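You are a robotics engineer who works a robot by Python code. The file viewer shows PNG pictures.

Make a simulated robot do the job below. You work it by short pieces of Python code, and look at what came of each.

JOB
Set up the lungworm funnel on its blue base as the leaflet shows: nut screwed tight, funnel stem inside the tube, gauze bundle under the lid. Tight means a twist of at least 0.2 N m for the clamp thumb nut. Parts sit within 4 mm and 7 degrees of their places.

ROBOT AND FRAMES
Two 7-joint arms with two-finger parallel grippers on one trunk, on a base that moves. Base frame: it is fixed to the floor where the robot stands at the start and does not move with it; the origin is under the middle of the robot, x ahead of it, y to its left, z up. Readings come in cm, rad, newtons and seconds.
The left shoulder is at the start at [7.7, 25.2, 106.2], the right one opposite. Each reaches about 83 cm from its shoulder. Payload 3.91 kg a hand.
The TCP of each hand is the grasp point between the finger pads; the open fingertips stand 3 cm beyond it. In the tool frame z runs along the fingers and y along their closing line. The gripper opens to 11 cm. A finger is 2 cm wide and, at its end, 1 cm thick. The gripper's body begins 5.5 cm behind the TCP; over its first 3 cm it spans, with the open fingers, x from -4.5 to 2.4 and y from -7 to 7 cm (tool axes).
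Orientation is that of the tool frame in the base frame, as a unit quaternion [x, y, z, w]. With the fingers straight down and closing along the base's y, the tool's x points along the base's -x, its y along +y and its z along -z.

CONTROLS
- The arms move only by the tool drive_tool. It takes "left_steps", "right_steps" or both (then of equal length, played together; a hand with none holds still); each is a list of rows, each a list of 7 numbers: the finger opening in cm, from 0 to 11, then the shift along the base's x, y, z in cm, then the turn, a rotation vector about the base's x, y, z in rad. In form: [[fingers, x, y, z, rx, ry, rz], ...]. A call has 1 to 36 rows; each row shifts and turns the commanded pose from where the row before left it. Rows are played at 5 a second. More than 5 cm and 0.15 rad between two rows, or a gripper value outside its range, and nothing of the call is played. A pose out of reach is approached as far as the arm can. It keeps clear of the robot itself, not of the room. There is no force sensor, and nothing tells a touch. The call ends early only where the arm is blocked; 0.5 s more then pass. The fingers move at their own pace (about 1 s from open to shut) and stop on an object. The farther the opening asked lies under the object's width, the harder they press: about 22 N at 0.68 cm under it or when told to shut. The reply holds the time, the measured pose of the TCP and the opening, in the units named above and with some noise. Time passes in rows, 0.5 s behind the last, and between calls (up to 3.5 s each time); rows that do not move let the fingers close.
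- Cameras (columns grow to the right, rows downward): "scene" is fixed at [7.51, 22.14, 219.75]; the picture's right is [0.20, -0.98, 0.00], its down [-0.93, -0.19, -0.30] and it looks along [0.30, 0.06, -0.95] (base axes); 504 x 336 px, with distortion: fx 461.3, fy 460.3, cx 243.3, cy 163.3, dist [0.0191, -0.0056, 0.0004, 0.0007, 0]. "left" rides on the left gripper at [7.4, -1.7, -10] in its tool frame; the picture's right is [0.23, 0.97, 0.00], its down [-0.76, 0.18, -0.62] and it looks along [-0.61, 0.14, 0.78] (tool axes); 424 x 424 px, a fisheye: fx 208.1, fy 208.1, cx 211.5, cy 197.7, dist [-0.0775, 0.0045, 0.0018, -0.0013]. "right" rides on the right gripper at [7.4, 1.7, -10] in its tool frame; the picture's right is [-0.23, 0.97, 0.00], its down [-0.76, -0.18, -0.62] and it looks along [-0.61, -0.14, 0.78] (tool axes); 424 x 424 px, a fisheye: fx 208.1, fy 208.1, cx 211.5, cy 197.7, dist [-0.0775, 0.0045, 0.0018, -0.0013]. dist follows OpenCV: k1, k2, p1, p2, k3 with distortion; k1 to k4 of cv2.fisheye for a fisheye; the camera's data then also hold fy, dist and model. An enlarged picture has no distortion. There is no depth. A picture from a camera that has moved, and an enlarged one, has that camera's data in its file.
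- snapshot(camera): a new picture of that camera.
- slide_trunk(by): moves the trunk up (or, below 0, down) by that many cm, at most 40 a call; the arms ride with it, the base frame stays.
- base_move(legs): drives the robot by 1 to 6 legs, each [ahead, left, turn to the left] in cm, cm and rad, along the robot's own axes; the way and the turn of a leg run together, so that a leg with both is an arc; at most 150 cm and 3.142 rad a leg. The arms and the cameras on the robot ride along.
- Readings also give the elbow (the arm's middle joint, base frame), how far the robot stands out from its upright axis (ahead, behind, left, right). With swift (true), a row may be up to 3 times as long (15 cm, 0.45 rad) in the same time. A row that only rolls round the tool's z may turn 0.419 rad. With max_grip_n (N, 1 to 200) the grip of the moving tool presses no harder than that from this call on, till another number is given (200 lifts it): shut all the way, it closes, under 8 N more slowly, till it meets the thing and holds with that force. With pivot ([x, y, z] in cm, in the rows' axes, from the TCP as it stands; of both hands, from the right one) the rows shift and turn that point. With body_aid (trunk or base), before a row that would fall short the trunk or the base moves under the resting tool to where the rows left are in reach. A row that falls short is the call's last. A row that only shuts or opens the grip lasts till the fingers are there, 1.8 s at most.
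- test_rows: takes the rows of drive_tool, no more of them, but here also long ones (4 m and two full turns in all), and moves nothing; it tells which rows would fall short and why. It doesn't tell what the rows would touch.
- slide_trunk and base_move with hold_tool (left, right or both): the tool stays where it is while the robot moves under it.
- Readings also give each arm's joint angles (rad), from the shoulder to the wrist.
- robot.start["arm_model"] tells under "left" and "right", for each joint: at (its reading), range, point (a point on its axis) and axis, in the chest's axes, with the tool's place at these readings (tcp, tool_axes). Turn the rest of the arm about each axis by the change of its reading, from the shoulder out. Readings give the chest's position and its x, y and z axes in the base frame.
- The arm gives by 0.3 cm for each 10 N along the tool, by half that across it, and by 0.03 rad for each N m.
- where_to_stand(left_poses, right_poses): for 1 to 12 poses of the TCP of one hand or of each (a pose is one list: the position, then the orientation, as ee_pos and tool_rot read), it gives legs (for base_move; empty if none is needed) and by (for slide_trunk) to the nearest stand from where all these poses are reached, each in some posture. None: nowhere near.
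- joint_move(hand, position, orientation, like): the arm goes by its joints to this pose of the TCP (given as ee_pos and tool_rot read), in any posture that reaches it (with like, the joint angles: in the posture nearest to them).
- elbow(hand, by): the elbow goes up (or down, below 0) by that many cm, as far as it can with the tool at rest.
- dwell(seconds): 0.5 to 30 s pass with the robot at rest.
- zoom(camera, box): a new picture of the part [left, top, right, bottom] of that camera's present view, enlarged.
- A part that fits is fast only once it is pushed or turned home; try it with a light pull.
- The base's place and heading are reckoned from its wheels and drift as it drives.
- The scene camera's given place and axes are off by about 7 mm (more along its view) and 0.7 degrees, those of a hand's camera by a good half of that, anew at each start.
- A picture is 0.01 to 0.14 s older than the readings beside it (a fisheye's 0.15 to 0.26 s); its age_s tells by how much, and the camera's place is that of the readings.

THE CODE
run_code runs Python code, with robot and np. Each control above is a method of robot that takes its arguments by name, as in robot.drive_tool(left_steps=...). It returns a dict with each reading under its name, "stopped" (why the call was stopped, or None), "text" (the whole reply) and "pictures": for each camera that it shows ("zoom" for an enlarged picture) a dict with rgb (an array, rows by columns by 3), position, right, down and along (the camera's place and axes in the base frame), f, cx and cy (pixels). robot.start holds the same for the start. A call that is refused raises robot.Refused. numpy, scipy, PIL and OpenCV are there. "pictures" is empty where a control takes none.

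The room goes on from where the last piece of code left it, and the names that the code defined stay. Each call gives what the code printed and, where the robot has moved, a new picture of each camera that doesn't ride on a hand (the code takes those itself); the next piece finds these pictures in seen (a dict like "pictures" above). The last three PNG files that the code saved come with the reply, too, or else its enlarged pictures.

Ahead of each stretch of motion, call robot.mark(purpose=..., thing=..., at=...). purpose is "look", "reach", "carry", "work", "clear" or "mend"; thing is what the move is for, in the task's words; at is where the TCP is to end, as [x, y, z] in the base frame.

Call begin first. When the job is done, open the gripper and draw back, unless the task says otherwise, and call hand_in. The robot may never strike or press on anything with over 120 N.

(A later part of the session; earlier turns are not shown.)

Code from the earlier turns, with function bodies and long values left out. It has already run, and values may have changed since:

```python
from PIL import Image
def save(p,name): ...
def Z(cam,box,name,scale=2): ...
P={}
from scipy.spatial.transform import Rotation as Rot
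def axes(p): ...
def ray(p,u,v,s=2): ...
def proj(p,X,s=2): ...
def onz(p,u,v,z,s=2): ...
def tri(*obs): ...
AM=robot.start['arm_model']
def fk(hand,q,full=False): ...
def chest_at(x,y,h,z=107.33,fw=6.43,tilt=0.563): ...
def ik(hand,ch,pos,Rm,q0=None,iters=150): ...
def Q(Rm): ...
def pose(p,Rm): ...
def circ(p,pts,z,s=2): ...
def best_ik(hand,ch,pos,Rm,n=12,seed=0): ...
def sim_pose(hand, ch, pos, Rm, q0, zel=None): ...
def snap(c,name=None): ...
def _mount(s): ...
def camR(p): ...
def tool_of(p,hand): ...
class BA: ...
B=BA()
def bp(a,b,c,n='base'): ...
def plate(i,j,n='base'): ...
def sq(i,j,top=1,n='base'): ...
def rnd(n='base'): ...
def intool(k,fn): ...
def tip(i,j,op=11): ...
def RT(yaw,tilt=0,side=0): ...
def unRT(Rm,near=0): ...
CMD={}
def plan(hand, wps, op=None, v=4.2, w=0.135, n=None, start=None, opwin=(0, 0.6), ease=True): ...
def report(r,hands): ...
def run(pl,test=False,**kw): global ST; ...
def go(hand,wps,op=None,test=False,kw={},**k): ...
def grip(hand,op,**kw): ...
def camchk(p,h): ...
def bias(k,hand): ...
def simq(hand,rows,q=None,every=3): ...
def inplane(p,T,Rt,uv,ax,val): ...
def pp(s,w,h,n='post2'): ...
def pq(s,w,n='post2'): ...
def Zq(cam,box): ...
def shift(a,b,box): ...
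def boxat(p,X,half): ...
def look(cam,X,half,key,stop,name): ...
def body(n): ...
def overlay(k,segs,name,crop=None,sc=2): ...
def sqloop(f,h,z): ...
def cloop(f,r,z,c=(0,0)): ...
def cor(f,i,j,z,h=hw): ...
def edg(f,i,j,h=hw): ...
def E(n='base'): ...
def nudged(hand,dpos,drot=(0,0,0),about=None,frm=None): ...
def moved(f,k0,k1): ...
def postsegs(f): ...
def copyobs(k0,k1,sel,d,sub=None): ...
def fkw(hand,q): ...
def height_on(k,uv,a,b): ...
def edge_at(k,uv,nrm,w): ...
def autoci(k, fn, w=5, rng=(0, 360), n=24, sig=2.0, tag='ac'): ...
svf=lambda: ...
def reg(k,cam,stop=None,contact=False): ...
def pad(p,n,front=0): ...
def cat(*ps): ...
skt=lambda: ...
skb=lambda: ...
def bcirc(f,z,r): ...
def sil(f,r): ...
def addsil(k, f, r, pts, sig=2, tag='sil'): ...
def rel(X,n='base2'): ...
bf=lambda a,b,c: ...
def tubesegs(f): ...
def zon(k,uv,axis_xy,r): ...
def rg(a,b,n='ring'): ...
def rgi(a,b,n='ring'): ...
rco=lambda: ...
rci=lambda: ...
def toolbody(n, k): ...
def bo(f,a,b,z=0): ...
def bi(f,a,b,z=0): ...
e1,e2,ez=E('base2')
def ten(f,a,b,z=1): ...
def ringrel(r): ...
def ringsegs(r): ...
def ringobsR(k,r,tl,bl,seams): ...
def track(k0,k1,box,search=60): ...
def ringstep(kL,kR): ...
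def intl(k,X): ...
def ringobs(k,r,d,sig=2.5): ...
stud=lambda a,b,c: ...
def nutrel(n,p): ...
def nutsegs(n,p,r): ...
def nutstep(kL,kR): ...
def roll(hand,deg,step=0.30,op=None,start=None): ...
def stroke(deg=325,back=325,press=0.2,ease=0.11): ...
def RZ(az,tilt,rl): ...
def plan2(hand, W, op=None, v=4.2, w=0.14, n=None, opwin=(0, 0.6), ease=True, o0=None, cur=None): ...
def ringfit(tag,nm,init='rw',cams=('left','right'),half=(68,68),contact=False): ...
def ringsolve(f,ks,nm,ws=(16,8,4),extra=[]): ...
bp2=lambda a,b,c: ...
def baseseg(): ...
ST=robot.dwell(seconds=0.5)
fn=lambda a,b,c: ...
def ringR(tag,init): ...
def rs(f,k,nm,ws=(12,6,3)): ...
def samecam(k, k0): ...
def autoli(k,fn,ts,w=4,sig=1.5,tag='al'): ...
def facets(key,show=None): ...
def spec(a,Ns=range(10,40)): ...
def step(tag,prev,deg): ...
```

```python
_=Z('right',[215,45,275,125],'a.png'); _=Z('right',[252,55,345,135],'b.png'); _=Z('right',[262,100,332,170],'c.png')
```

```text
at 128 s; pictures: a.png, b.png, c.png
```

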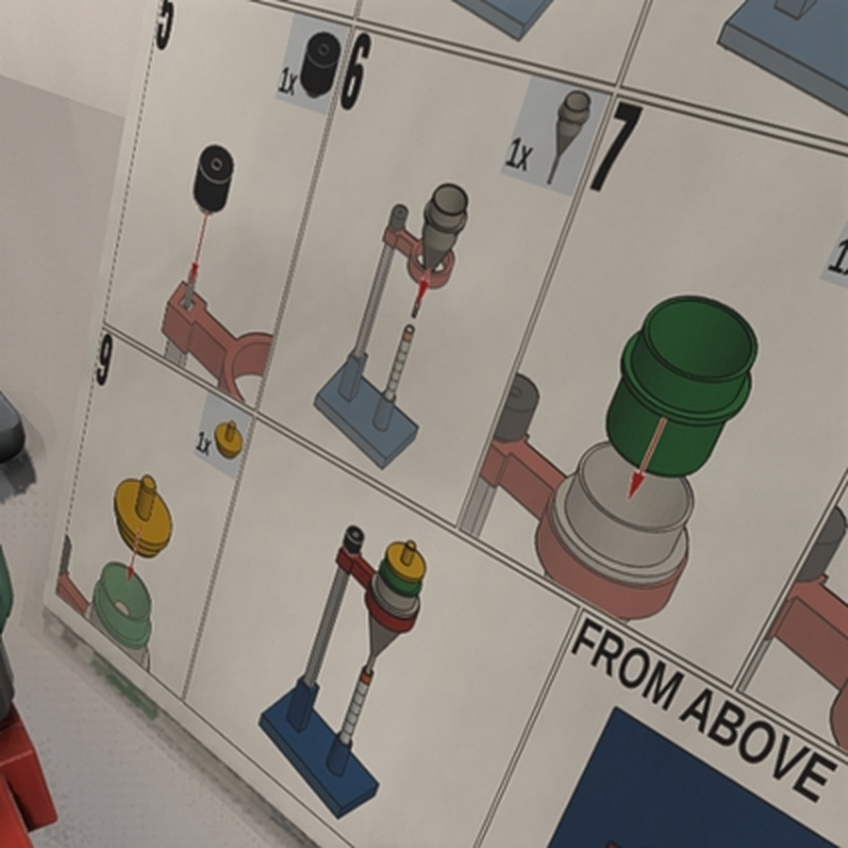

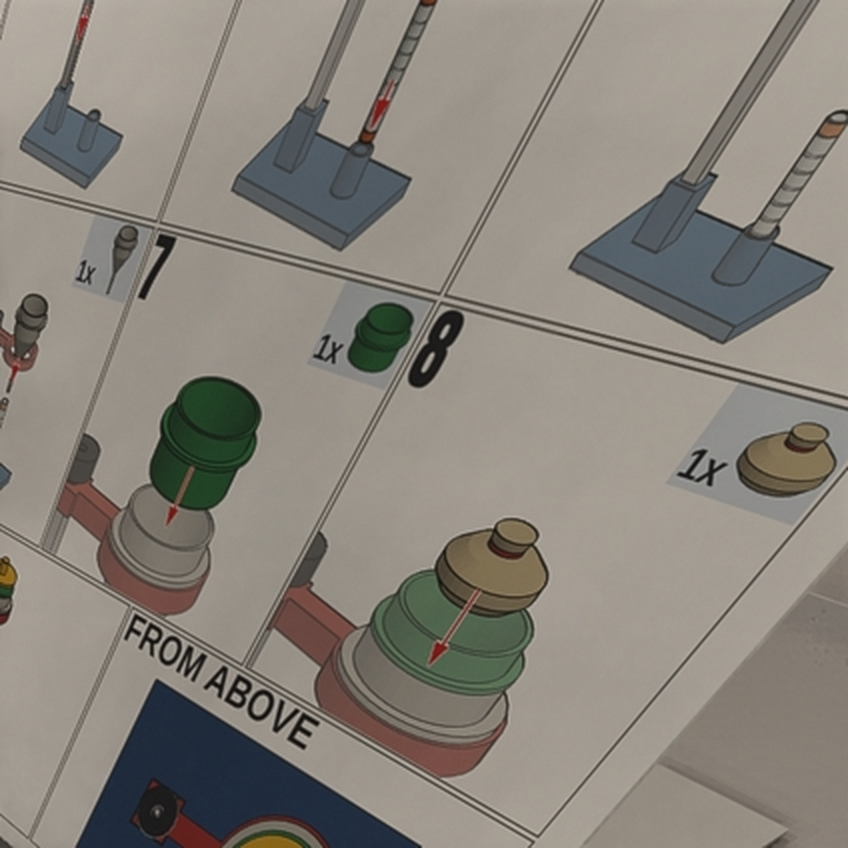

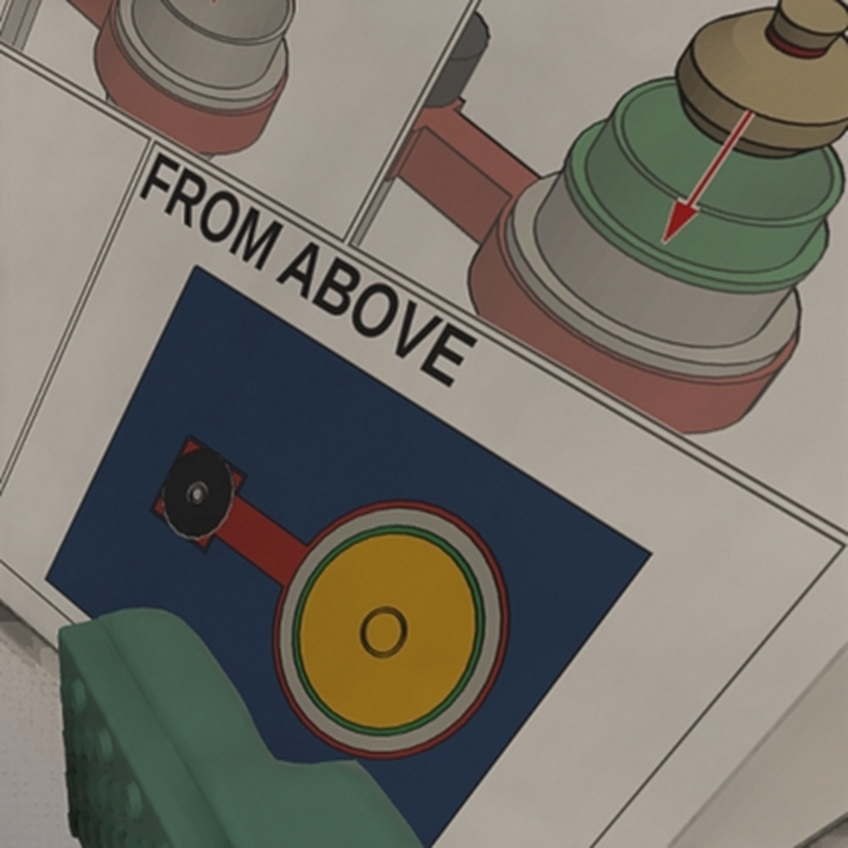

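```python
samecam('R69f','R62'); B.pic['R69f']=(B.pic['R69f'][0],'sR69f')+B.pic['R69f'][2:]; B.add('sR69f',B['sR62'].copy(),[.08]*3+[.003]*3)
B.add('fx',[34.03,54.69],[.2,.2])
B.add('fp',[3.45,81.9, 2.85,83.3, 0.42,87.2, 0.40,91.3, 81.6, 2.85],[.5]*10)
def fc(i): return lambda:(np.r_[B['fx'],B['fp'][2*i+1]],ez,B['fp'][2*i])
pts={'L39f':{0:[(530,179),(430,215),(640,205),(740,295),(780,400),(750,485),(398,270)],1:[(500,246),(420,270),(380,320),(600,275),(690,355),(728,440),(710,505)],2:[(420,520),(450,530),(467,548)],3:[(200,750),(270,768),(225,735),(250,780)]},
     'L28f':{0:[(320,157),(200,186),(100,268),(46,370),(60,460),(410,186),(445,235)],1:[(340,229),(250,250),(150,330),(105,420),(115,490),(420,245),(468,300)],2:[(387,548),(405,528),(435,520)],3:[(613,790),(686,768),(660,757),(635,802)]},
     'R69f':{0:[(492,640),(530,662),(600,640),(655,590),(655,560)],1:[(478,600),(510,607),(560,588),(605,550),(621,527)],2:[(462,453),(472,449)],3:[(371,320),(388,314)]}}
for k,d in pts.items():
    for i,uv in d.items(): B.ci(k,fc(i),uv,3,'f%d'%i)
B.solve(['fx','fp','sR69f'],show=3); B.show('fx','fp','sR69f')
def fseg():
    g=lambda a,b,c:np.r_[B['fx']+[a,b],c]; v=B['fp']
    return [(cloop(g,v[2*i],v[2*i+1]),'red') for i in range(4)]+[(cloop(g,v[0],v[8]),'cyan'),(cloop(g,v[9],80.2),'lime'),(cloop(g,v[2],v[1]),'blue')]
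overlay('R69f',fseg(),'a.png',sc=4,crop=(330,290,760,720)); overlay('L28f',fseg(),'b.png'); overlay('L39f',fseg(),'c.png')
```

```text
rms 0.7 56
fx [34.1061 54.7128] +- [0.012 0.009]
fp [ 3.4497 81.8107  2.88   83.4353  0.3383 87.2328  0.3346 91.3475 81.6     2.85  ] +- [0.014 0.036 0.014 0.033 0.025 0.038 0.012 0.014 0.5   0.5  ]
sR69f [-0.0476 -0.0122 -0.0616 -0.0027 -0.0019  0.0004] +- [0.076 0.078 0.075 0.002 0.003 0.001]
at 128 s; pictures: a.png, b.png, c.png
```

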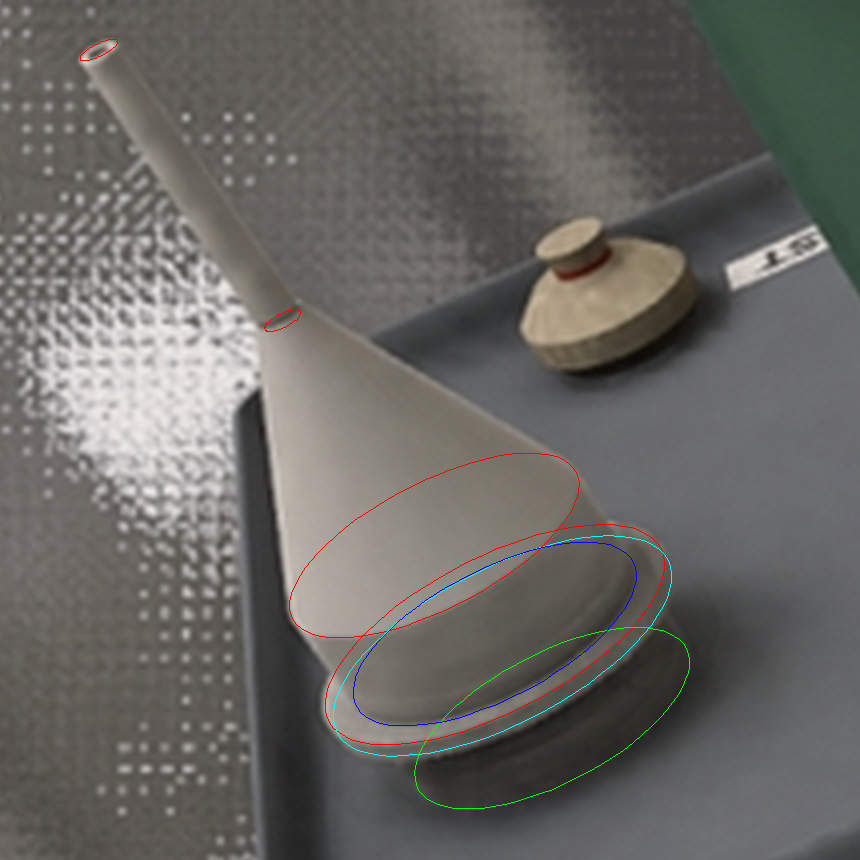

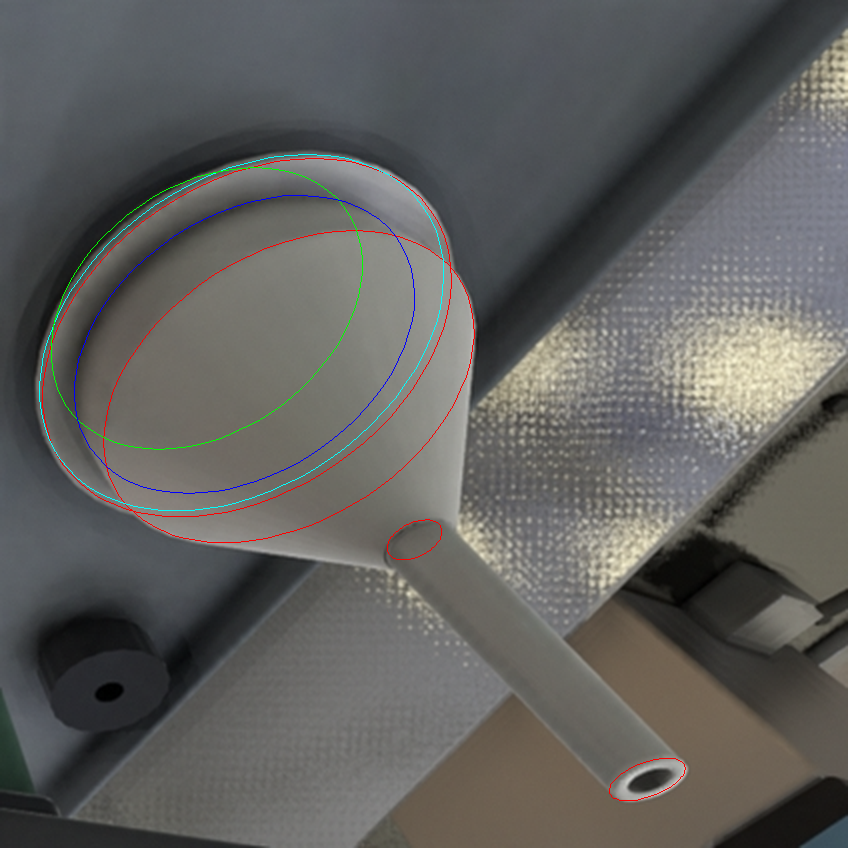

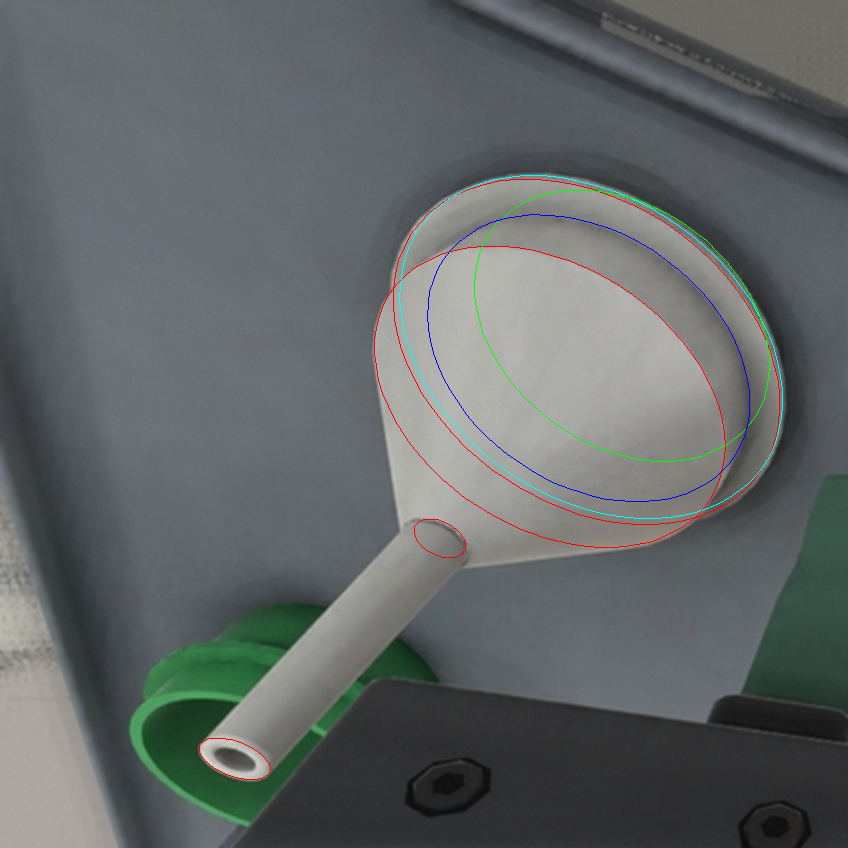

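```python
for h in('left','right'): print(h,[np.round(j['range'],2).tolist() for j in (robot.start['arm_model'][h]['joints'] if 'joints' in robot.start['arm_model'][h] else [])])
def simW(hand,W,q=None,n=12,pr=True):
    q=np.array(ST[hand+'_joint angles']) if q is None else q
    ch=(np.array(ST['chest position']),Rot.from_matrix(np.array(ST['chest axes']).T).as_matrix()); W=np.array(W,float)
    for a,b in zip(W[:-1],W[1:]):
        em=0
        for s in np.linspace(0,1,n+1)[1:]:
            x=a+(b-a)*s; q,e=ik(hand,ch,x[:3],RZ(*x[3:]),q,40); em=max(em,e)
        pts=fk(hand,q,True)[2]
        if pr: print(b.round(0),q.round(2),'el',(ch[0]+ch[1]@pts[3]).round(0),'wr',(ch[0]+ch[1]@pts[5]).round(0),round(em,2))
    return q
def testW(hand,W):
    W=np.array(W,float); rows=[]; Rp=RT(*CMD[hand][3:]); Tp=CMD[hand][:3]
    for a,b in zip(W[:-1],W[1:]):
        m=max(1,int(np.ceil(np.abs(b-a)[3:].max()/35)))
        for s in np.linspace(0,1,m+1)[1:]:
            x=a+(b-a)*s; Rm=RZ(*x[3:]); rows.append([5.0]+[float(v) for v in np.r_[x[:3]-Tp,Rot.from_matrix(Rm@Rp.T).as_rotvec()]]); Tp=x[:3]; Rp=Rm
    print(len(rows),robot.test_rows(**{hand+'_steps':rows})['text'])
for tilt,H in((80,[63,-8,109]),(70,[63,-8,110])):
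    H=np.array(H,float); d=RZ(92,tilt,180)[:,2]; HL=H+12*d; print('---',tilt,HL)
    WR=[list(CMD['right'][:3])+[92,70,180],[70,-7,104,92,70,180],list(H)+[92,tilt,180],[70.8,-8,111,92,22,180],[70.8,-3.84,106,92,0,180],[70.8,-3.84,101.9,92,0,180]]
    simW('right',WR); testW('right',WR)
    WL=[list(CMD['left'][:3])+[-88,0,104],[66,8,105,-88,0,90],[34.1,54.7,95.6,-88,0,-60],[34.1,54.7,90.5,-88,0,-60],[35,53,95,-88,0,-60],[50,36,101,-88,55,-75],list(HL+6*d)+[-88,180-tilt,-90],list(HL)+[-88,180-tilt,-90]]
    simW('left',WL); testW('left',WL)
```

```text
left []
right []
--- 80 [ 62.588   3.81  106.916]
[ 70.  -7. 104.  92.  70. 180.] [ 2.03  0.96 -1.31  1.9  -0.76  0.77 -0.87] el [ 53. -49. 105.] wr [ 71. -25. 110.] 0.0
[ 63.  -8. 109.  92.  80. 180.] [ 1.98  1.11 -1.2   2.16 -0.63  0.61 -0.85] el [ 49. -53. 105.] wr [ 64. -27. 112.] 0.0
[ 71.  -8. 111.  92.  22. 180.] [ 2.58  0.63 -1.53  1.59 -1.02  1.51 -0.46] el [ 56. -40. 119.] wr [ 71. -15. 129.] 0.0
[ 71.  -4. 106.  92.   0. 180.] [ 2.61  0.35 -1.69  1.49 -1.13  1.66 -0.37] el [ 58. -32. 121.] wr [ 71.  -4. 125.] 0.0
[ 71.  -4. 102.  92.   0. 180.] [ 2.55  0.37 -1.72  1.56 -1.18  1.59 -0.34] el [ 59. -32. 119.] wr [ 71.  -4. 121.] 0.0
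6 right hand would fall short: row 5, 6 (row 5: the arm would meet the other arm; short by 3.1 cm and 0.175 rad; another posture of the arm reaches the last pose; with body_aid the robot looks for a place from which the rows are in reach)
[ 66.   8. 105. -88.   0.  90.] [ 2.41  0.32 -1.4   1.6   1.85 -1.81 -1.87] el [ 54.  35. 116.] wr [ 66.   8. 124.] 0.0
[ 34.  55.  96. -88.   0. -60.] [ 2.44  2.13 -1.45  2.24  1.68 -1.98 -0.47] el [  6.  52. 102.] wr [ 34.  55. 115.] 0.0
[ 34.  55.  90. -88.   0. -60.] [ 2.42  2.18 -1.61  2.27  1.57 -1.83 -0.5 ] el [  4.  51. 101.] wr [ 34.  55. 110.] 0.0
[ 35.  53.  95. -88.   0. -60.] [ 2.45  2.11 -1.48  2.29  1.69 -1.95 -0.4 ] el [  6.  53. 102.] wr [ 35.  53. 114.] 0.0
[ 50.  36. 101. -88.  55. -75.] [ 2.44  1.67 -1.68  2.06  2.54 -1.42  0.08] el [ 20.  57. 106.] wr [ 49.  52. 112.] 0.0
[ 62.  10. 106. -88. 100. -90.] [ 1.57  0.89 -1.    2.03  2.83 -0.62  0.19] el [41. 50. 96.] wr [ 62.  28. 103.] 0.0
[ 63.   4. 107. -88. 100. -90.] [ 1.67  0.75 -1.1   2.04  2.76 -0.46  0.25] el [45. 47. 96.] wr [ 62.  23. 104.] 0.0
13 every row is in reach
--- 70 [ 62.606   3.269 105.896]
[ 70.  -7. 104.  92.  70. 180.] [ 2.03  0.96 -1.31  1.9  -0.76  0.77 -0.87] el [ 53. -49. 105.] wr [ 71. -25. 110.] 0.0
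[ 63.  -8. 110.  92.  70. 180.] [ 2.17  1.08 -1.29  2.12 -0.76  0.74 -0.64] el [ 50. -52. 108.] wr [ 64. -26. 116.] 0.0
[ 71.  -8. 111.  92.  22. 180.] [ 2.58  0.63 -1.53  1.59 -1.02  1.51 -0.46] el [ 56. -40. 119.] wr [ 71. -15. 129.] 0.0
[ 71.  -4. 106.  92.   0. 180.] [ 2.61  0.35 -1.69  1.49 -1.13  1.66 -0.37] el [ 58. -32. 121.] wr [ 71.  -4. 125.] 0.0
[ 71.  -4. 102.  92.   0. 180.] [ 2.55  0.37 -1.72  1.56 -1.18  1.59 -0.34] el [ 59. -32. 119.] wr [ 71.  -4. 121.] 0.0
6 right hand would fall short: row 5, 6 (row 5: the arm would meet the other arm; short by 3.3 cm and 0.192 rad; another posture of the arm reaches the last pose; with body_aid the robot looks for a place from which the rows are in reach)
[ 66.   8. 105. -88.   0.  90.] [ 2.41  0.32 -1.4   1.6   1.85 -1.81 -1.87] el [ 54.  35. 116.] wr [ 66.   8. 124.] 0.0
[ 34.  55.  96. -88.   0. -60.] [ 2.44  2.13 -1.45  2.24  1.68 -1.98 -0.47] el [  6.  52. 102.] wr [ 34.  55. 115.] 0.0
[ 34.  55.  90. -88.   0. -60.] [ 2.42  2.18 -1.61  2.27  1.57 -1.83 -0.5 ] el [  4.  51. 101.] wr [ 34.  55. 110.] 0.0
[ 35.  53.  95. -88.   0. -60.] [ 2.45  2.11 -1.48  2.29  1.69 -1.95 -0.4 ] el [  6.  53. 102.] wr [ 35.  53. 114.] 0.0
[ 50.  36. 101. -88.  55. -75.] [ 2.44  1.67 -1.68  2.06  2.54 -1.42  0.08] el [ 20.  57. 106.] wr [ 49.  52. 112.] 0.0
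[ 62.   9. 104. -88. 110. -90.] [ 1.32  0.76 -0.83  2.    2.83 -0.65  0.06] el [40. 47. 89.] wr [62. 27. 97.] 0.0
[ 63.   3. 106. -88. 110. -90.] [ 1.43  0.64 -0.93  2.01  2.77 -0.5   0.12] el [44. 44. 90.] wr [62. 21. 99.] 0.0
13 every row is in reach
at 128 s; pictures: scene
```

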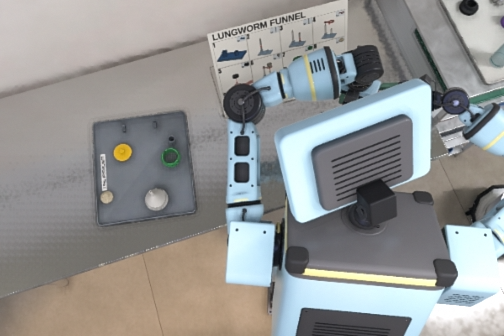

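```python
for h in('left','right'): print(h,np.round(AM[h]['range'],2).tolist())
for az,tilt,H in((92,90,[62,-8,107]),(105,90,[64,-7,107]),(100,90,[62,-4,107])):
    H=np.array(H,float); d=RZ(az,tilt,180)[:,2]; HL=H+12*d; print('---',az,tilt,HL)
    WR=[list(CMD['right'][:3])+[92,70,180],[70,-7,103,92,72,180],list(H)+[az,tilt,180],[70.8,-8,111,az,22,180],[70.8,-3.84,106,az,0,180],[70.8,-3.84,101.9,az,0,180]]
    simW('right',WR)
    a=az-180
    WL=[list(CMD['left'][:3])+[a,0,a+192],[66,8,105,a,0,a+178],[34.1,54.7,95.6,a,0,a+20],[34.1,54.7,90.5,a,0,a+20],[35,53,95,a,0,a+20],[48,35,101,a,50,-75],list(HL+6*d)+[a,180-tilt,-90],list(HL)+[a,180-tilt,-90]]
    simW('left',WL)
```

```text
left [[-1.15, 2.97], [-0.4, 2.57], [-2.57, 2.57], [0.03, 2.51], [-2.86, 2.86], [-2.01, 2.01], [-3.0, 3.0]]
right [[-1.15, 2.97], [-0.4, 2.57], [-2.57, 2.57], [0.03, 2.51], [-2.86, 2.86], [-2.01, 2.01], [-3.0, 3.0]]
--- 92 90 [ 61.581   3.993 107.   ]
[ 70.  -7. 103.  92.  72. 180.] [ 1.97  0.97 -1.3   1.9  -0.73  0.75 -0.92] el [ 52. -49. 104.] wr [ 71. -25. 109.] 0.0
[ 62.  -8. 107.  92.  90. 180.] [ 1.71  1.12 -1.06  2.21 -0.46  0.51 -1.14] el [ 47. -53. 101.] wr [ 63. -27. 107.] 0.0
[ 71.  -8. 111.  92.  22. 180.] [ 2.58  0.63 -1.54  1.59 -1.01  1.51 -0.46] el [ 56. -40. 119.] wr [ 71. -15. 129.] 0.0
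[ 71.  -4. 106.  92.   0. 180.] [ 2.61  0.35 -1.69  1.49 -1.13  1.66 -0.37] el [ 58. -32. 121.] wr [ 71.  -4. 125.] 0.0
[ 71.  -4. 102.  92.   0. 180.] [ 2.56  0.37 -1.73  1.56 -1.17  1.58 -0.35] el [ 59. -32. 119.] wr [ 71.  -4. 121.] 0.0
[ 66.   8. 105. -88.   0.  90.] [ 2.41  0.32 -1.4   1.6   1.85 -1.81 -1.87] el [ 54.  35. 116.] wr [ 66.   8. 124.] 0.0
[ 34.  55.  96. -88.   0. -68.] [ 2.43  2.13 -1.44  2.24  1.69 -1.97 -0.33] el [  6.  52. 102.] wr [ 34.  55. 115.] 0.0
[ 34.  55.  90. -88.   0. -68.] [ 2.41  2.18 -1.6   2.27  1.58 -1.82 -0.36] el [  4.  51. 102.] wr [ 34.  55. 110.] 0.0
[ 35.  53.  95. -88.   0. -68.] [ 2.43  2.11 -1.47  2.29  1.7  -1.94 -0.26] el [  6.  53. 102.] wr [ 35.  53. 114.] 0.0
[ 48.  35. 101. -88.  50. -75.] [ 2.45  1.71 -1.63  2.15  2.47 -1.43  0.17] el [ 19.  57. 106.] wr [ 47.  50. 113.] 0.0
[ 61.  10. 107. -88.  90. -90.] [ 1.88  0.98 -1.25  2.08  2.82 -0.59  0.3 ] el [ 41.  52. 102.] wr [ 61.  29. 107.] 0.0
[ 62.   4. 107. -88.  90. -90.] [ 1.95  0.83 -1.33  2.08  2.75 -0.43  0.36] el [ 45.  49. 103.] wr [ 61.  23. 107.] 0.0
--- 105 90 [ 60.894   4.591 107.   ]
[ 70.  -7. 103.  92.  72. 180.] [ 1.97  0.97 -1.3   1.9  -0.73  0.75 -0.92] el [ 52. -49. 104.] wr [ 71. -25. 109.] 0.0
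[ 64.  -7. 107. 105.  90. 180.] [ 1.74  0.96 -1.06  1.97 -0.38  0.82 -1.22] el [ 51. -50. 100.] wr [ 69. -25. 107.] 0.0
[ 71.  -8. 111. 105.  22. 180.] [ 2.52  0.59 -1.47  1.52 -0.99  1.6  -0.69] el [ 57. -39. 118.] wr [ 73. -15. 129.] 0.0
[ 71.  -4. 106. 105.   0. 180.] [ 2.57  0.36 -1.64  1.49 -1.17  1.69 -0.58] el [ 59. -32. 120.] wr [ 71.  -4. 125.] 0.0
[ 71.  -4. 102. 105.   0. 180.] [ 2.52  0.38 -1.67  1.56 -1.21  1.62 -0.56] el [ 59. -32. 118.] wr [ 71.  -4. 121.] 0.0
[ 66.   8. 105. -75.   0. 103.] [ 2.41  0.32 -1.4   1.6   1.85 -1.81 -1.87] el [ 54.  35. 116.] wr [ 66.   8. 124.] 0.0
[ 34.  55.  96. -75.   0. -55.] [ 2.43  2.13 -1.44  2.24  1.69 -1.97 -0.33] el [  6.  52. 102.] wr [ 34.  55. 115.] 0.0
[ 34.  55.  90. -75.   0. -55.] [ 2.41  2.18 -1.6   2.27  1.58 -1.82 -0.36] el [  4.  51. 102.] wr [ 34.  55. 110.] 0.0
[ 35.  53.  95. -75.   0. -55.] [ 2.43  2.11 -1.47  2.29  1.7  -1.94 -0.26] el [  6.  53. 102.] wr [ 35.  53. 114.] 0.0
[ 48.  35. 101. -75.  50. -75.] [ 2.49  1.8  -1.64  2.24  2.39 -1.31  0.36] el [ 16.  57. 105.] wr [ 44.  49. 113.] 0.0
[ 59.  10. 107. -75.  90. -90.] [ 2.01  1.12 -1.41  2.31  2.83 -0.24  0.31] el [ 37.  54. 105.] wr [ 54.  29. 107.] 0.0
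[ 61.   5. 107. -75.  90. -90.] [ 2.11  0.92 -1.53  2.27  2.79 -0.07  0.36] el [ 43.  51. 106.] wr [ 56.  23. 107.] 0.0
--- 100 90 [ 59.916   7.818 107.   ]
[ 70.  -7. 103.  92.  72. 180.] [ 1.97  0.97 -1.3   1.9  -0.73  0.75 -0.92] el [ 52. -49. 104.] wr [ 71. -25. 109.] 0.0
[ 62.  -4. 107. 100.  90. 180.] [ 1.75  0.95 -1.09  2.11 -0.49  0.6  -1.12] el [ 52. -49. 100.] wr [ 65. -23. 107.] 0.0
[ 71.  -8. 111. 100.  22. 180.] [ 2.57  0.61 -1.53  1.55 -0.98  1.55 -0.61] el [ 56. -40. 119.] wr [ 72. -15. 129.] 0.0
[ 71.  -4. 106. 100.   0. 180.] [ 2.61  0.35 -1.69  1.49 -1.13  1.66 -0.51] el [ 58. -32. 121.] wr [ 71.  -4. 125.] 0.0
[ 71.  -4. 102. 100.   0. 180.] [ 2.55  0.37 -1.72  1.56 -1.18  1.59 -0.48] el [ 59. -32. 119.] wr [ 71.  -4. 121.] 0.0
[ 66.   8. 105. -80.   0.  98.] [ 2.41  0.32 -1.4   1.6   1.85 -1.81 -1.87] el [ 54.  35. 116.] wr [ 66.   8. 124.] 0.0
[ 34.  55.  96. -80.   0. -60.] [ 2.43  2.13 -1.44  2.24  1.69 -1.97 -0.33] el [  6.  52. 102.] wr [ 34.  55. 115.] 0.0
[ 34.  55.  90. -80.   0. -60.] [ 2.41  2.18 -1.6   2.27  1.58 -1.82 -0.36] el [  4.  51. 102.] wr [ 34.  55. 110.] 0.0
[ 35.  53.  95. -80.   0. -60.] [ 2.43  2.11 -1.47  2.29  1.7  -1.94 -0.26] el [  6.  53. 102.] wr [ 35.  53. 114.] 0.0
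[ 48.  35. 101. -80.  50. -75.] [ 2.48  1.77 -1.64  2.21  2.42 -1.36  0.29] el [ 17.  57. 105.] wr [ 45.  49. 113.] 0.0
[ 59.  14. 107. -80.  90. -90.] [ 1.82  1.18 -1.19  2.24  2.83 -0.48  0.31] el [ 35.  55. 103.] wr [ 56.  32. 107.] 0.0
[ 60.   8. 107. -80.  90. -90.] [ 1.94  1.01 -1.33  2.24  2.71 -0.31  0.42] el [ 41.  53. 103.] wr [ 57.  27. 107.] 0.0
at 128 s; pictures: none, as the robot has not moved
```

```python
t2=nudged('left',[0,0,0.25])
pl=([[0,0,0,0.25,0,0,0],[3.8,0,0,0,0,0,0],[3.8,0,0,0,0,0,0],[3.8,0,0,0,0,0,0]],t2,3.8)
prr=([[8.3,0,0,0,0,0,0],[8.3,0,0,0,0,0,0],[7.9,0,0,0,0,0,0],[7.5,0,0,0,0,0,0]],CMD['right'].copy(),7.5)
robot.mark(purpose='work',thing='ring clamp',at=[float(x) for x in CMD['right'][:3]])
r=run({'left':pl,'right':prr})
f,k,nm=ringR('70','rw69'); samecam(k,'R62'); rs(f,k,nm,ws=(30,14,6,3))
a=facets('N70','L.png'); P['L70w']=Z('left',[130,20,290,180],'c.png'); reg('L70w','left',None)
print(track('L69w','L70w',(100,50,300,250)),track('L69w','L70w',(550,50,750,250)),track('L69w','L70w',(330,300,530,500)))
```

```text
left cmd [  68.481    3.843  102.06  -192.      -0.       0.   ] meas-cmd [-0.271  0.097  0.14  -0.174 -0.228 -0.024] open 3.8 
  q [2.354, 0.195, -1.422, 1.484, 1.775, -1.775, -2.133] elbow [55.26, 30.81, 114.25]
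right cmd [ 70.857  -5.619  98.326 -88.    -70.      0.   ] meas-cmd [-0.037 -0.171 -0.076 -0.21  -0.124 -0.13 ] open 7.49 
  q [1.916, 0.923, -1.344, 1.871, -0.784, 0.716, -0.972] elbow [53.27, -48.55, 102.39]
t 129.4 stopped None chest [24.3, -1.13, 107.5]
rms 4.97 73
rms 1.0 79
rms 0.59 79
rms 0.5 77
ring centre rel [-0.12 -8.   17.09] hub [ 0.09  0.03 17.1 ] twist -1.5 normal [ 0.1 -0.1]
N70 centre [0.048 0.051 1.992] r 1.345 218 {16: (np.float64(0.0016), np.float64(4.1)), 18: (np.float64(0.002), np.float64(1.9)), 20: (np.float64(0.0117), np.float64(-7.6)), 22: (np.float64(0.0004), np.float64(-3.6)), 24: (np.float64(0.0012), np.float64(-0.6))}
(array([-4.115,  2.86 ], dtype=float32), 0.99) (array([-10.506,  -0.023], dtype=float32), 0.97) (array([ 0.328, -1.309], dtype=float32), 0.99)
at 129 s; pictures: scene, R.png, L.png, c.png
```

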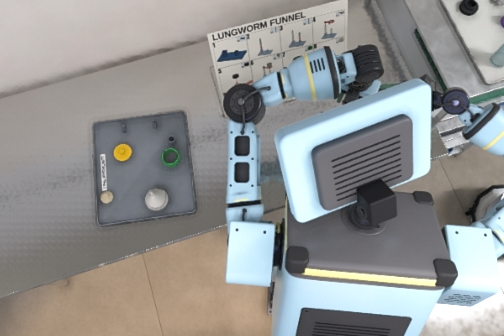

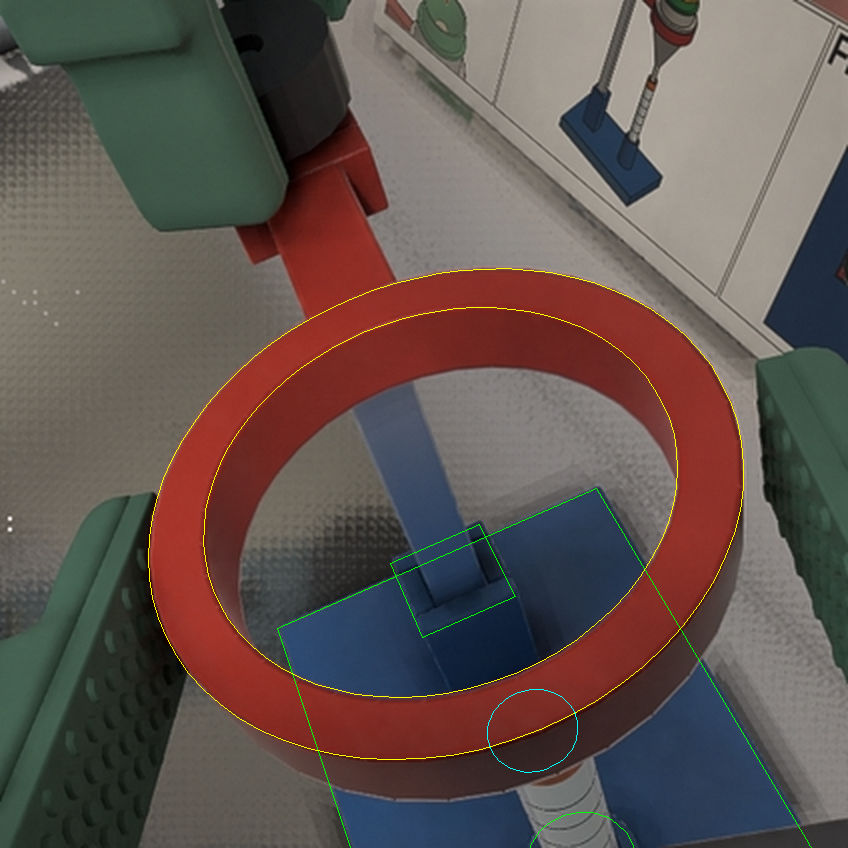

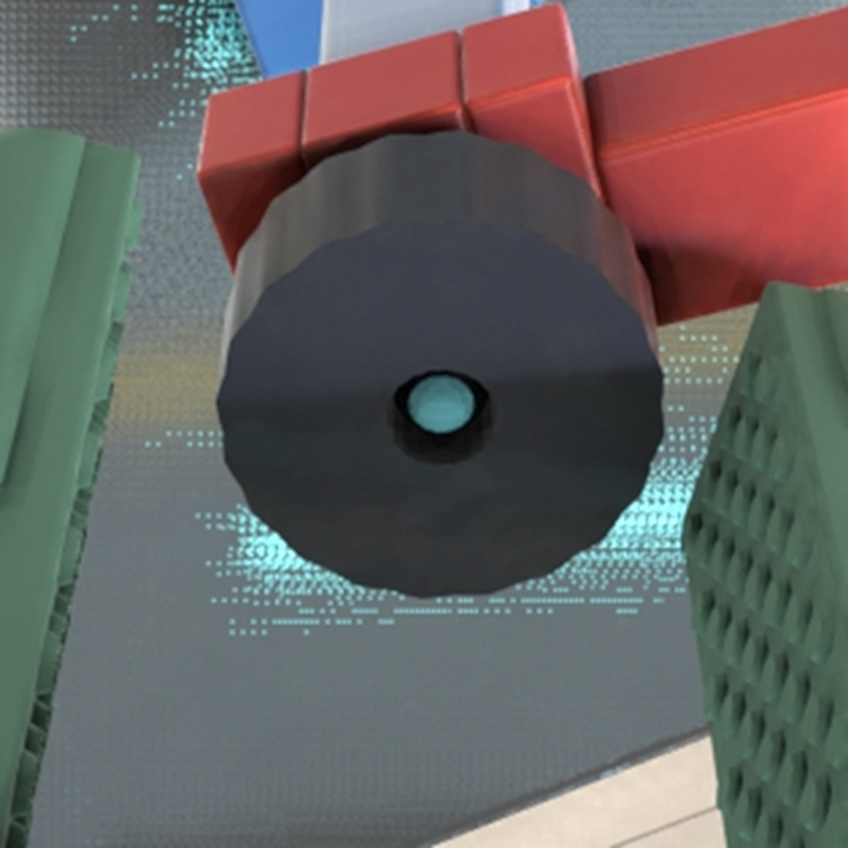

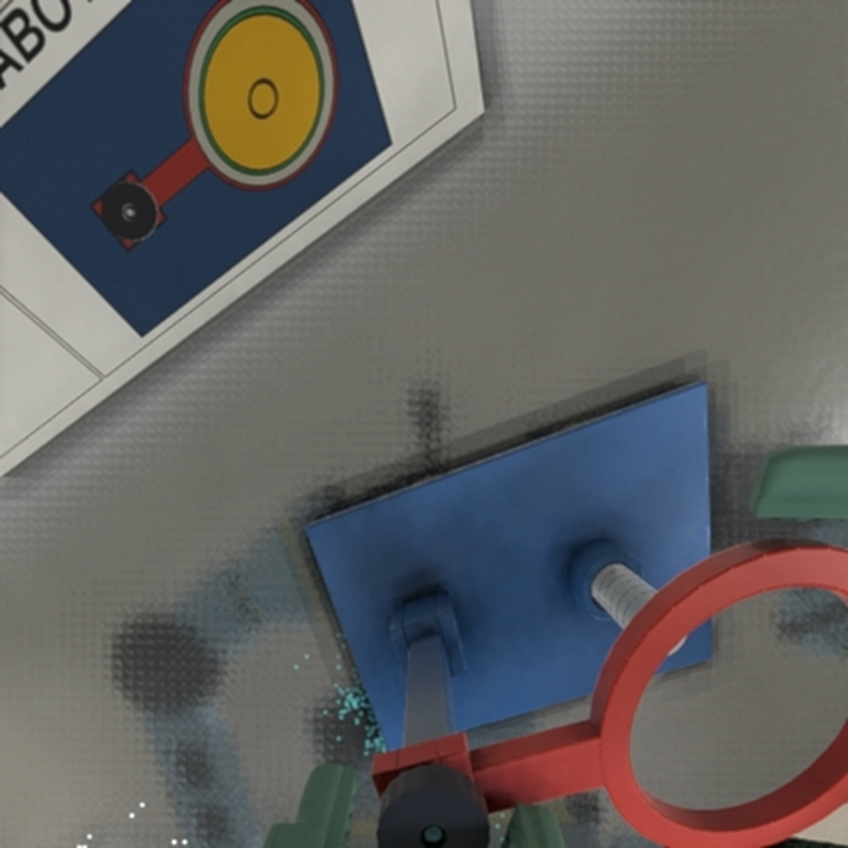

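```python
Fs=np.r_[B['fx'],90.6]
wps=[[68.45,4.0,104.7,-191,0,0],[61,15,104.5,-166,0,0],[38,49,93.2,-67,0,0],list(Fs)+[-60,0,0]]
pl=plan('left',wps,3.8,v=4.4,w=0.148)
T=CMD['left'][:3].copy()
for r_ in pl[0]: T=T+r_[1:4]; print(T.round(1),np.round(np.linalg.norm(r_[1:4]),1),np.round(np.linalg.norm(r_[4:]),3))
run({'left':pl},test=True); _=simq('left',pl[0])
```

```text
[ 68.5   3.9 104.4] 2.4 0.012
[ 66.6   6.8 104.7] 3.4 0.125
[ 64.2  10.4 104.6] 4.3 0.134
[ 61.7  14.  104.5] 4.3 0.139
[ 59.5  17.2 104.4] 3.9 0.146
[ 57.5  20.1 104. ] 3.5 0.146
[ 55.7  22.8 103.5] 3.3 0.146
[ 54.   25.4 102.9] 3.1 0.146
[ 52.3  27.8 102.1] 3.1 0.146
[ 50.7  30.3 101.3] 3.1 0.146
[ 49.   32.7 100.3] 3.1 0.146
[47.3 35.2 99.2] 3.2 0.146
[45.5 37.9 98.1] 3.4 0.146
[43.6 40.8 96.7] 3.8 0.146
[41.3 44.1 95.3] 4.2 0.144
[39.  47.5 93.8] 4.3 0.122
[36.7 50.9 92.4] 4.3 0.092
[35.  53.4 91.2] 3.3 0.051
[34.1 54.7 90.6] 1.7 0.025
[19] every row is in reach
0 [ 68.   4. 104.] [ 2.39   0.181 -1.404  1.432  1.801 -1.812 -2.142] el [ 55.  30. 115.] wr [ 68.   4. 123.] 0.0
3 [ 62.  14. 105.] [ 2.407  0.537 -1.379  1.857  1.901 -1.814 -1.66 ] el [ 51.  42. 115.] wr [ 62.  14. 124.] 0.0
6 [ 56.  23. 104.] [ 2.436  0.869 -1.382  2.137  1.973 -1.81  -1.27 ] el [ 43.  50. 114.] wr [ 56.  23. 123.] 0.0
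9 [ 51.  30. 101.] [ 2.449  1.185 -1.408  2.317  1.978 -1.816 -0.976] el [ 35.  55. 112.] wr [ 51.  30. 120.] 0.0
12 [46. 38. 98.] [ 2.429  1.544 -1.442  2.425  1.906 -1.84  -0.804] el [ 23.  57. 108.] wr [ 46.  38. 117.] 0.0
15 [39. 47. 94.] [ 2.381  1.967 -1.504  2.401  1.729 -1.842 -0.866] el [ 10.  55. 104.] wr [ 39.  47. 113.] 0.0
18 [34. 55. 91.] [ 2.357  2.183 -1.571  2.268  1.59  -1.795 -1.063] el [  4.  51. 103.] wr [ 34.  55. 110.] 0.0
at 129 s; pictures: scene
```

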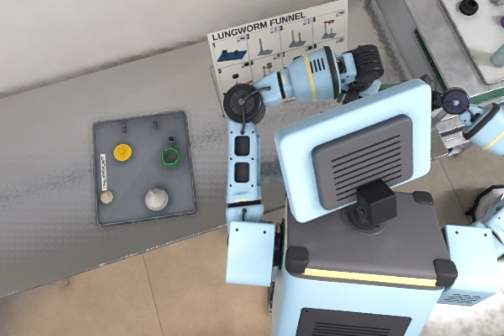

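```python
t0=nudged('left',[0,0,2.0]); p0=([[3.8,0,0,2.0,0,0,0]],t0,3.8)
wps=[[68.2,4.5,105.4,-189,0,0],[61,15,105,-166,0,0],[38,49,93.2,-67,0,0],list(Fs)+[-60,0,0]]
p1=plan('left',wps,3.8,v=4.4,w=0.148,start=t0); pl=cat(p0,p1); pl=pad(pl,len(pl[0])+1)
print(np.round(pl[0][:4],2))
robot.mark(purpose='reach',thing='funnel',at=[float(x) for x in Fs])
r=run({'left':pl})
look('left',np.r_[B['fx'],87.5],62,'L71','sL71','L.png'); overlay('L71',fseg(),'L.png')
look('right',np.r_[B['fx'],87.5],24,'R71','sR71','R.png'); a=snap('left','a.png')
```

```text
[[ 3.8   0.    0.    2.    0.    0.    0.  ]
 [ 3.8  -0.47  1.02  1.34  0.    0.    0.07]
 [ 3.8  -1.88  2.95 -0.07  0.    0.    0.13]
 [ 3.8  -2.48  3.47 -0.13  0.    0.    0.12]]
left cmd [ 34.106  54.713  90.6   -60.      0.      0.   ] meas-cmd [-0.136  0.097  0.21  -0.158 -0.198 -0.115] open 3.8 
  q [2.115, 2.196, -1.433, 2.267, 1.655, -1.66, -1.077] elbow [3.54, 50.84, 106.51]
t 133.9 stopped None chest [24.51, -1.1, 107.09]
at 134 s; pictures: scene, L.png, R.png, a.png
```

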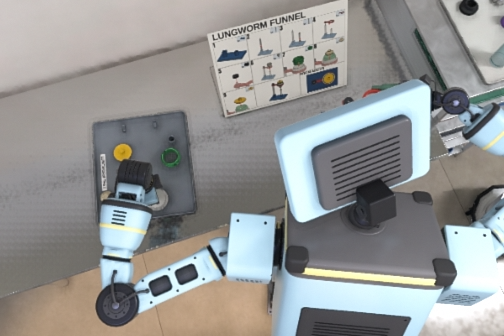

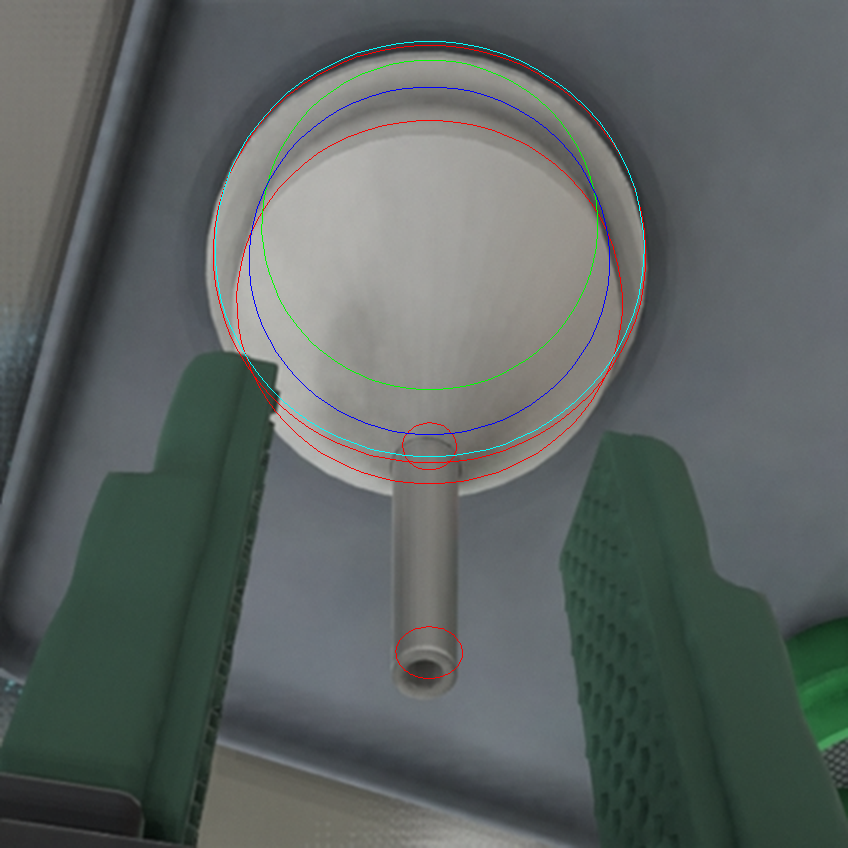

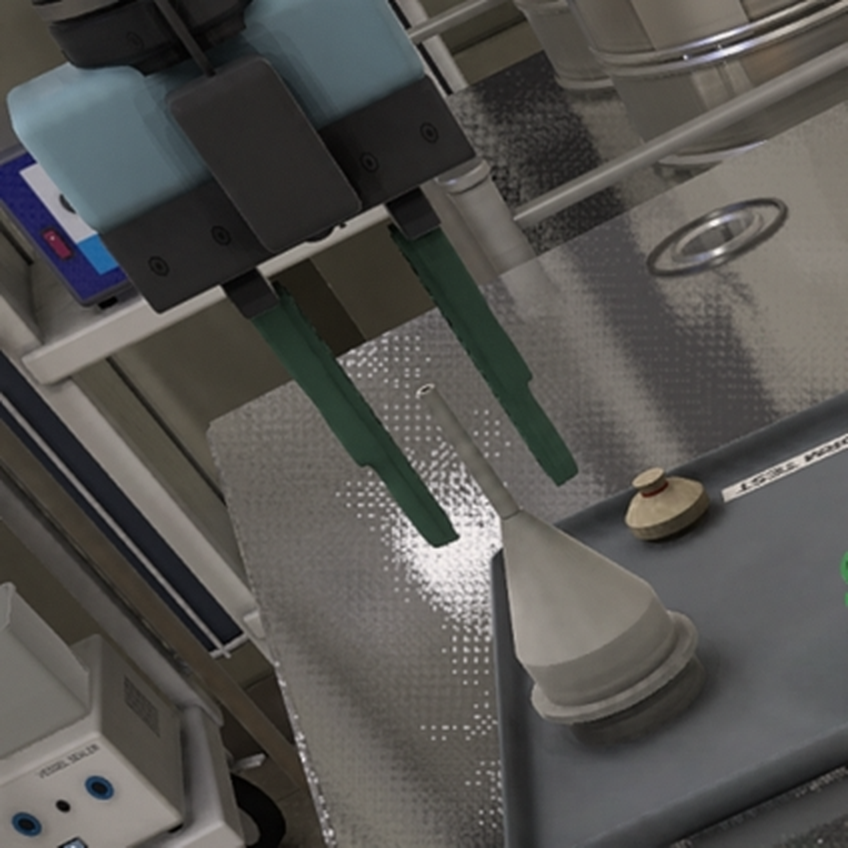

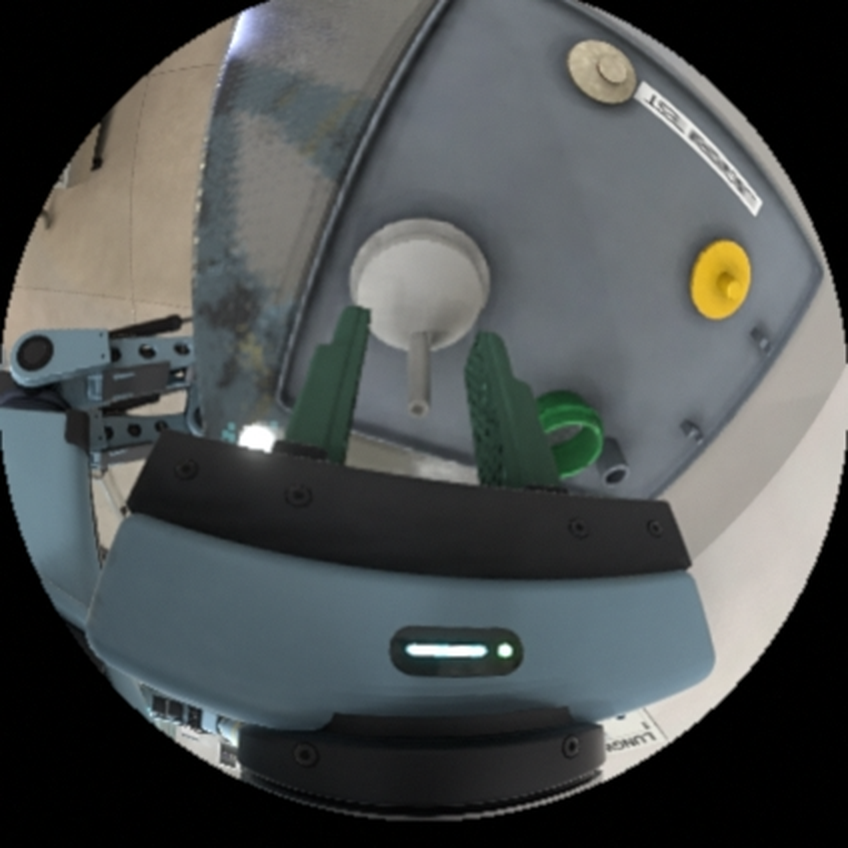

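```python
for i,uv in {0:[(430,55),(215,210),(300,98),(560,100),(643,235)],1:[(430,135),(300,185),(550,182),(235,310),(430,497),(560,435),(300,445)],2:[(425,437)],3:[(425,698),(393,672),(457,672),(425,645)]}.items(): B.ci('L71',fc(i),uv,2.5,'f%d'%i)
B.par['sL71'][2][:]=[.2]*3+[.002]*3
B.solve(['sL71'],show=2); print(bias('L71','left'),intl('L71',np.r_[B['fx'],91.35]),intl('L71',np.r_[B['fx'],87.23]))
look('left',B['lknob']-[0,0,1],30,'L71l','sL71','a.png'); look('left',B['gknob']-[0,0,1],28,'L71g','sL71','b.png'); look('right',B['sieve']-[0,0,1.5],22,'R71s','sR71','c.png')
```

```text
big L71 f1 [ 0.8  5.   4.5  0.6 -2.5  7.2  3.5]
rms 1.21 17
[-0.138  0.213  0.019 -0.121 -0.087 -0.069] [-0.252  0.013 -0.732] [-0.259  0.018  3.388]
Traceback (most recent call last):
  File "code126", line 4, in <module>
    look('left',B['lknob']-[0,0,1],30,'L71l','sL71','a.png'); look('left',B['gknob']-[0,0,1],28,'L71g','sL71','b.png'); look('right',B['sieve']-[0,0,1.5],22,'R71s','sR71','c.png')
                                                                                                                                     ~~~~~~~~~~^~~~~~~~~~
ValueError: operands could not be broadcast together with shapes (4,) (3,)
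at 134 s; pictures: a.png, b.png
```

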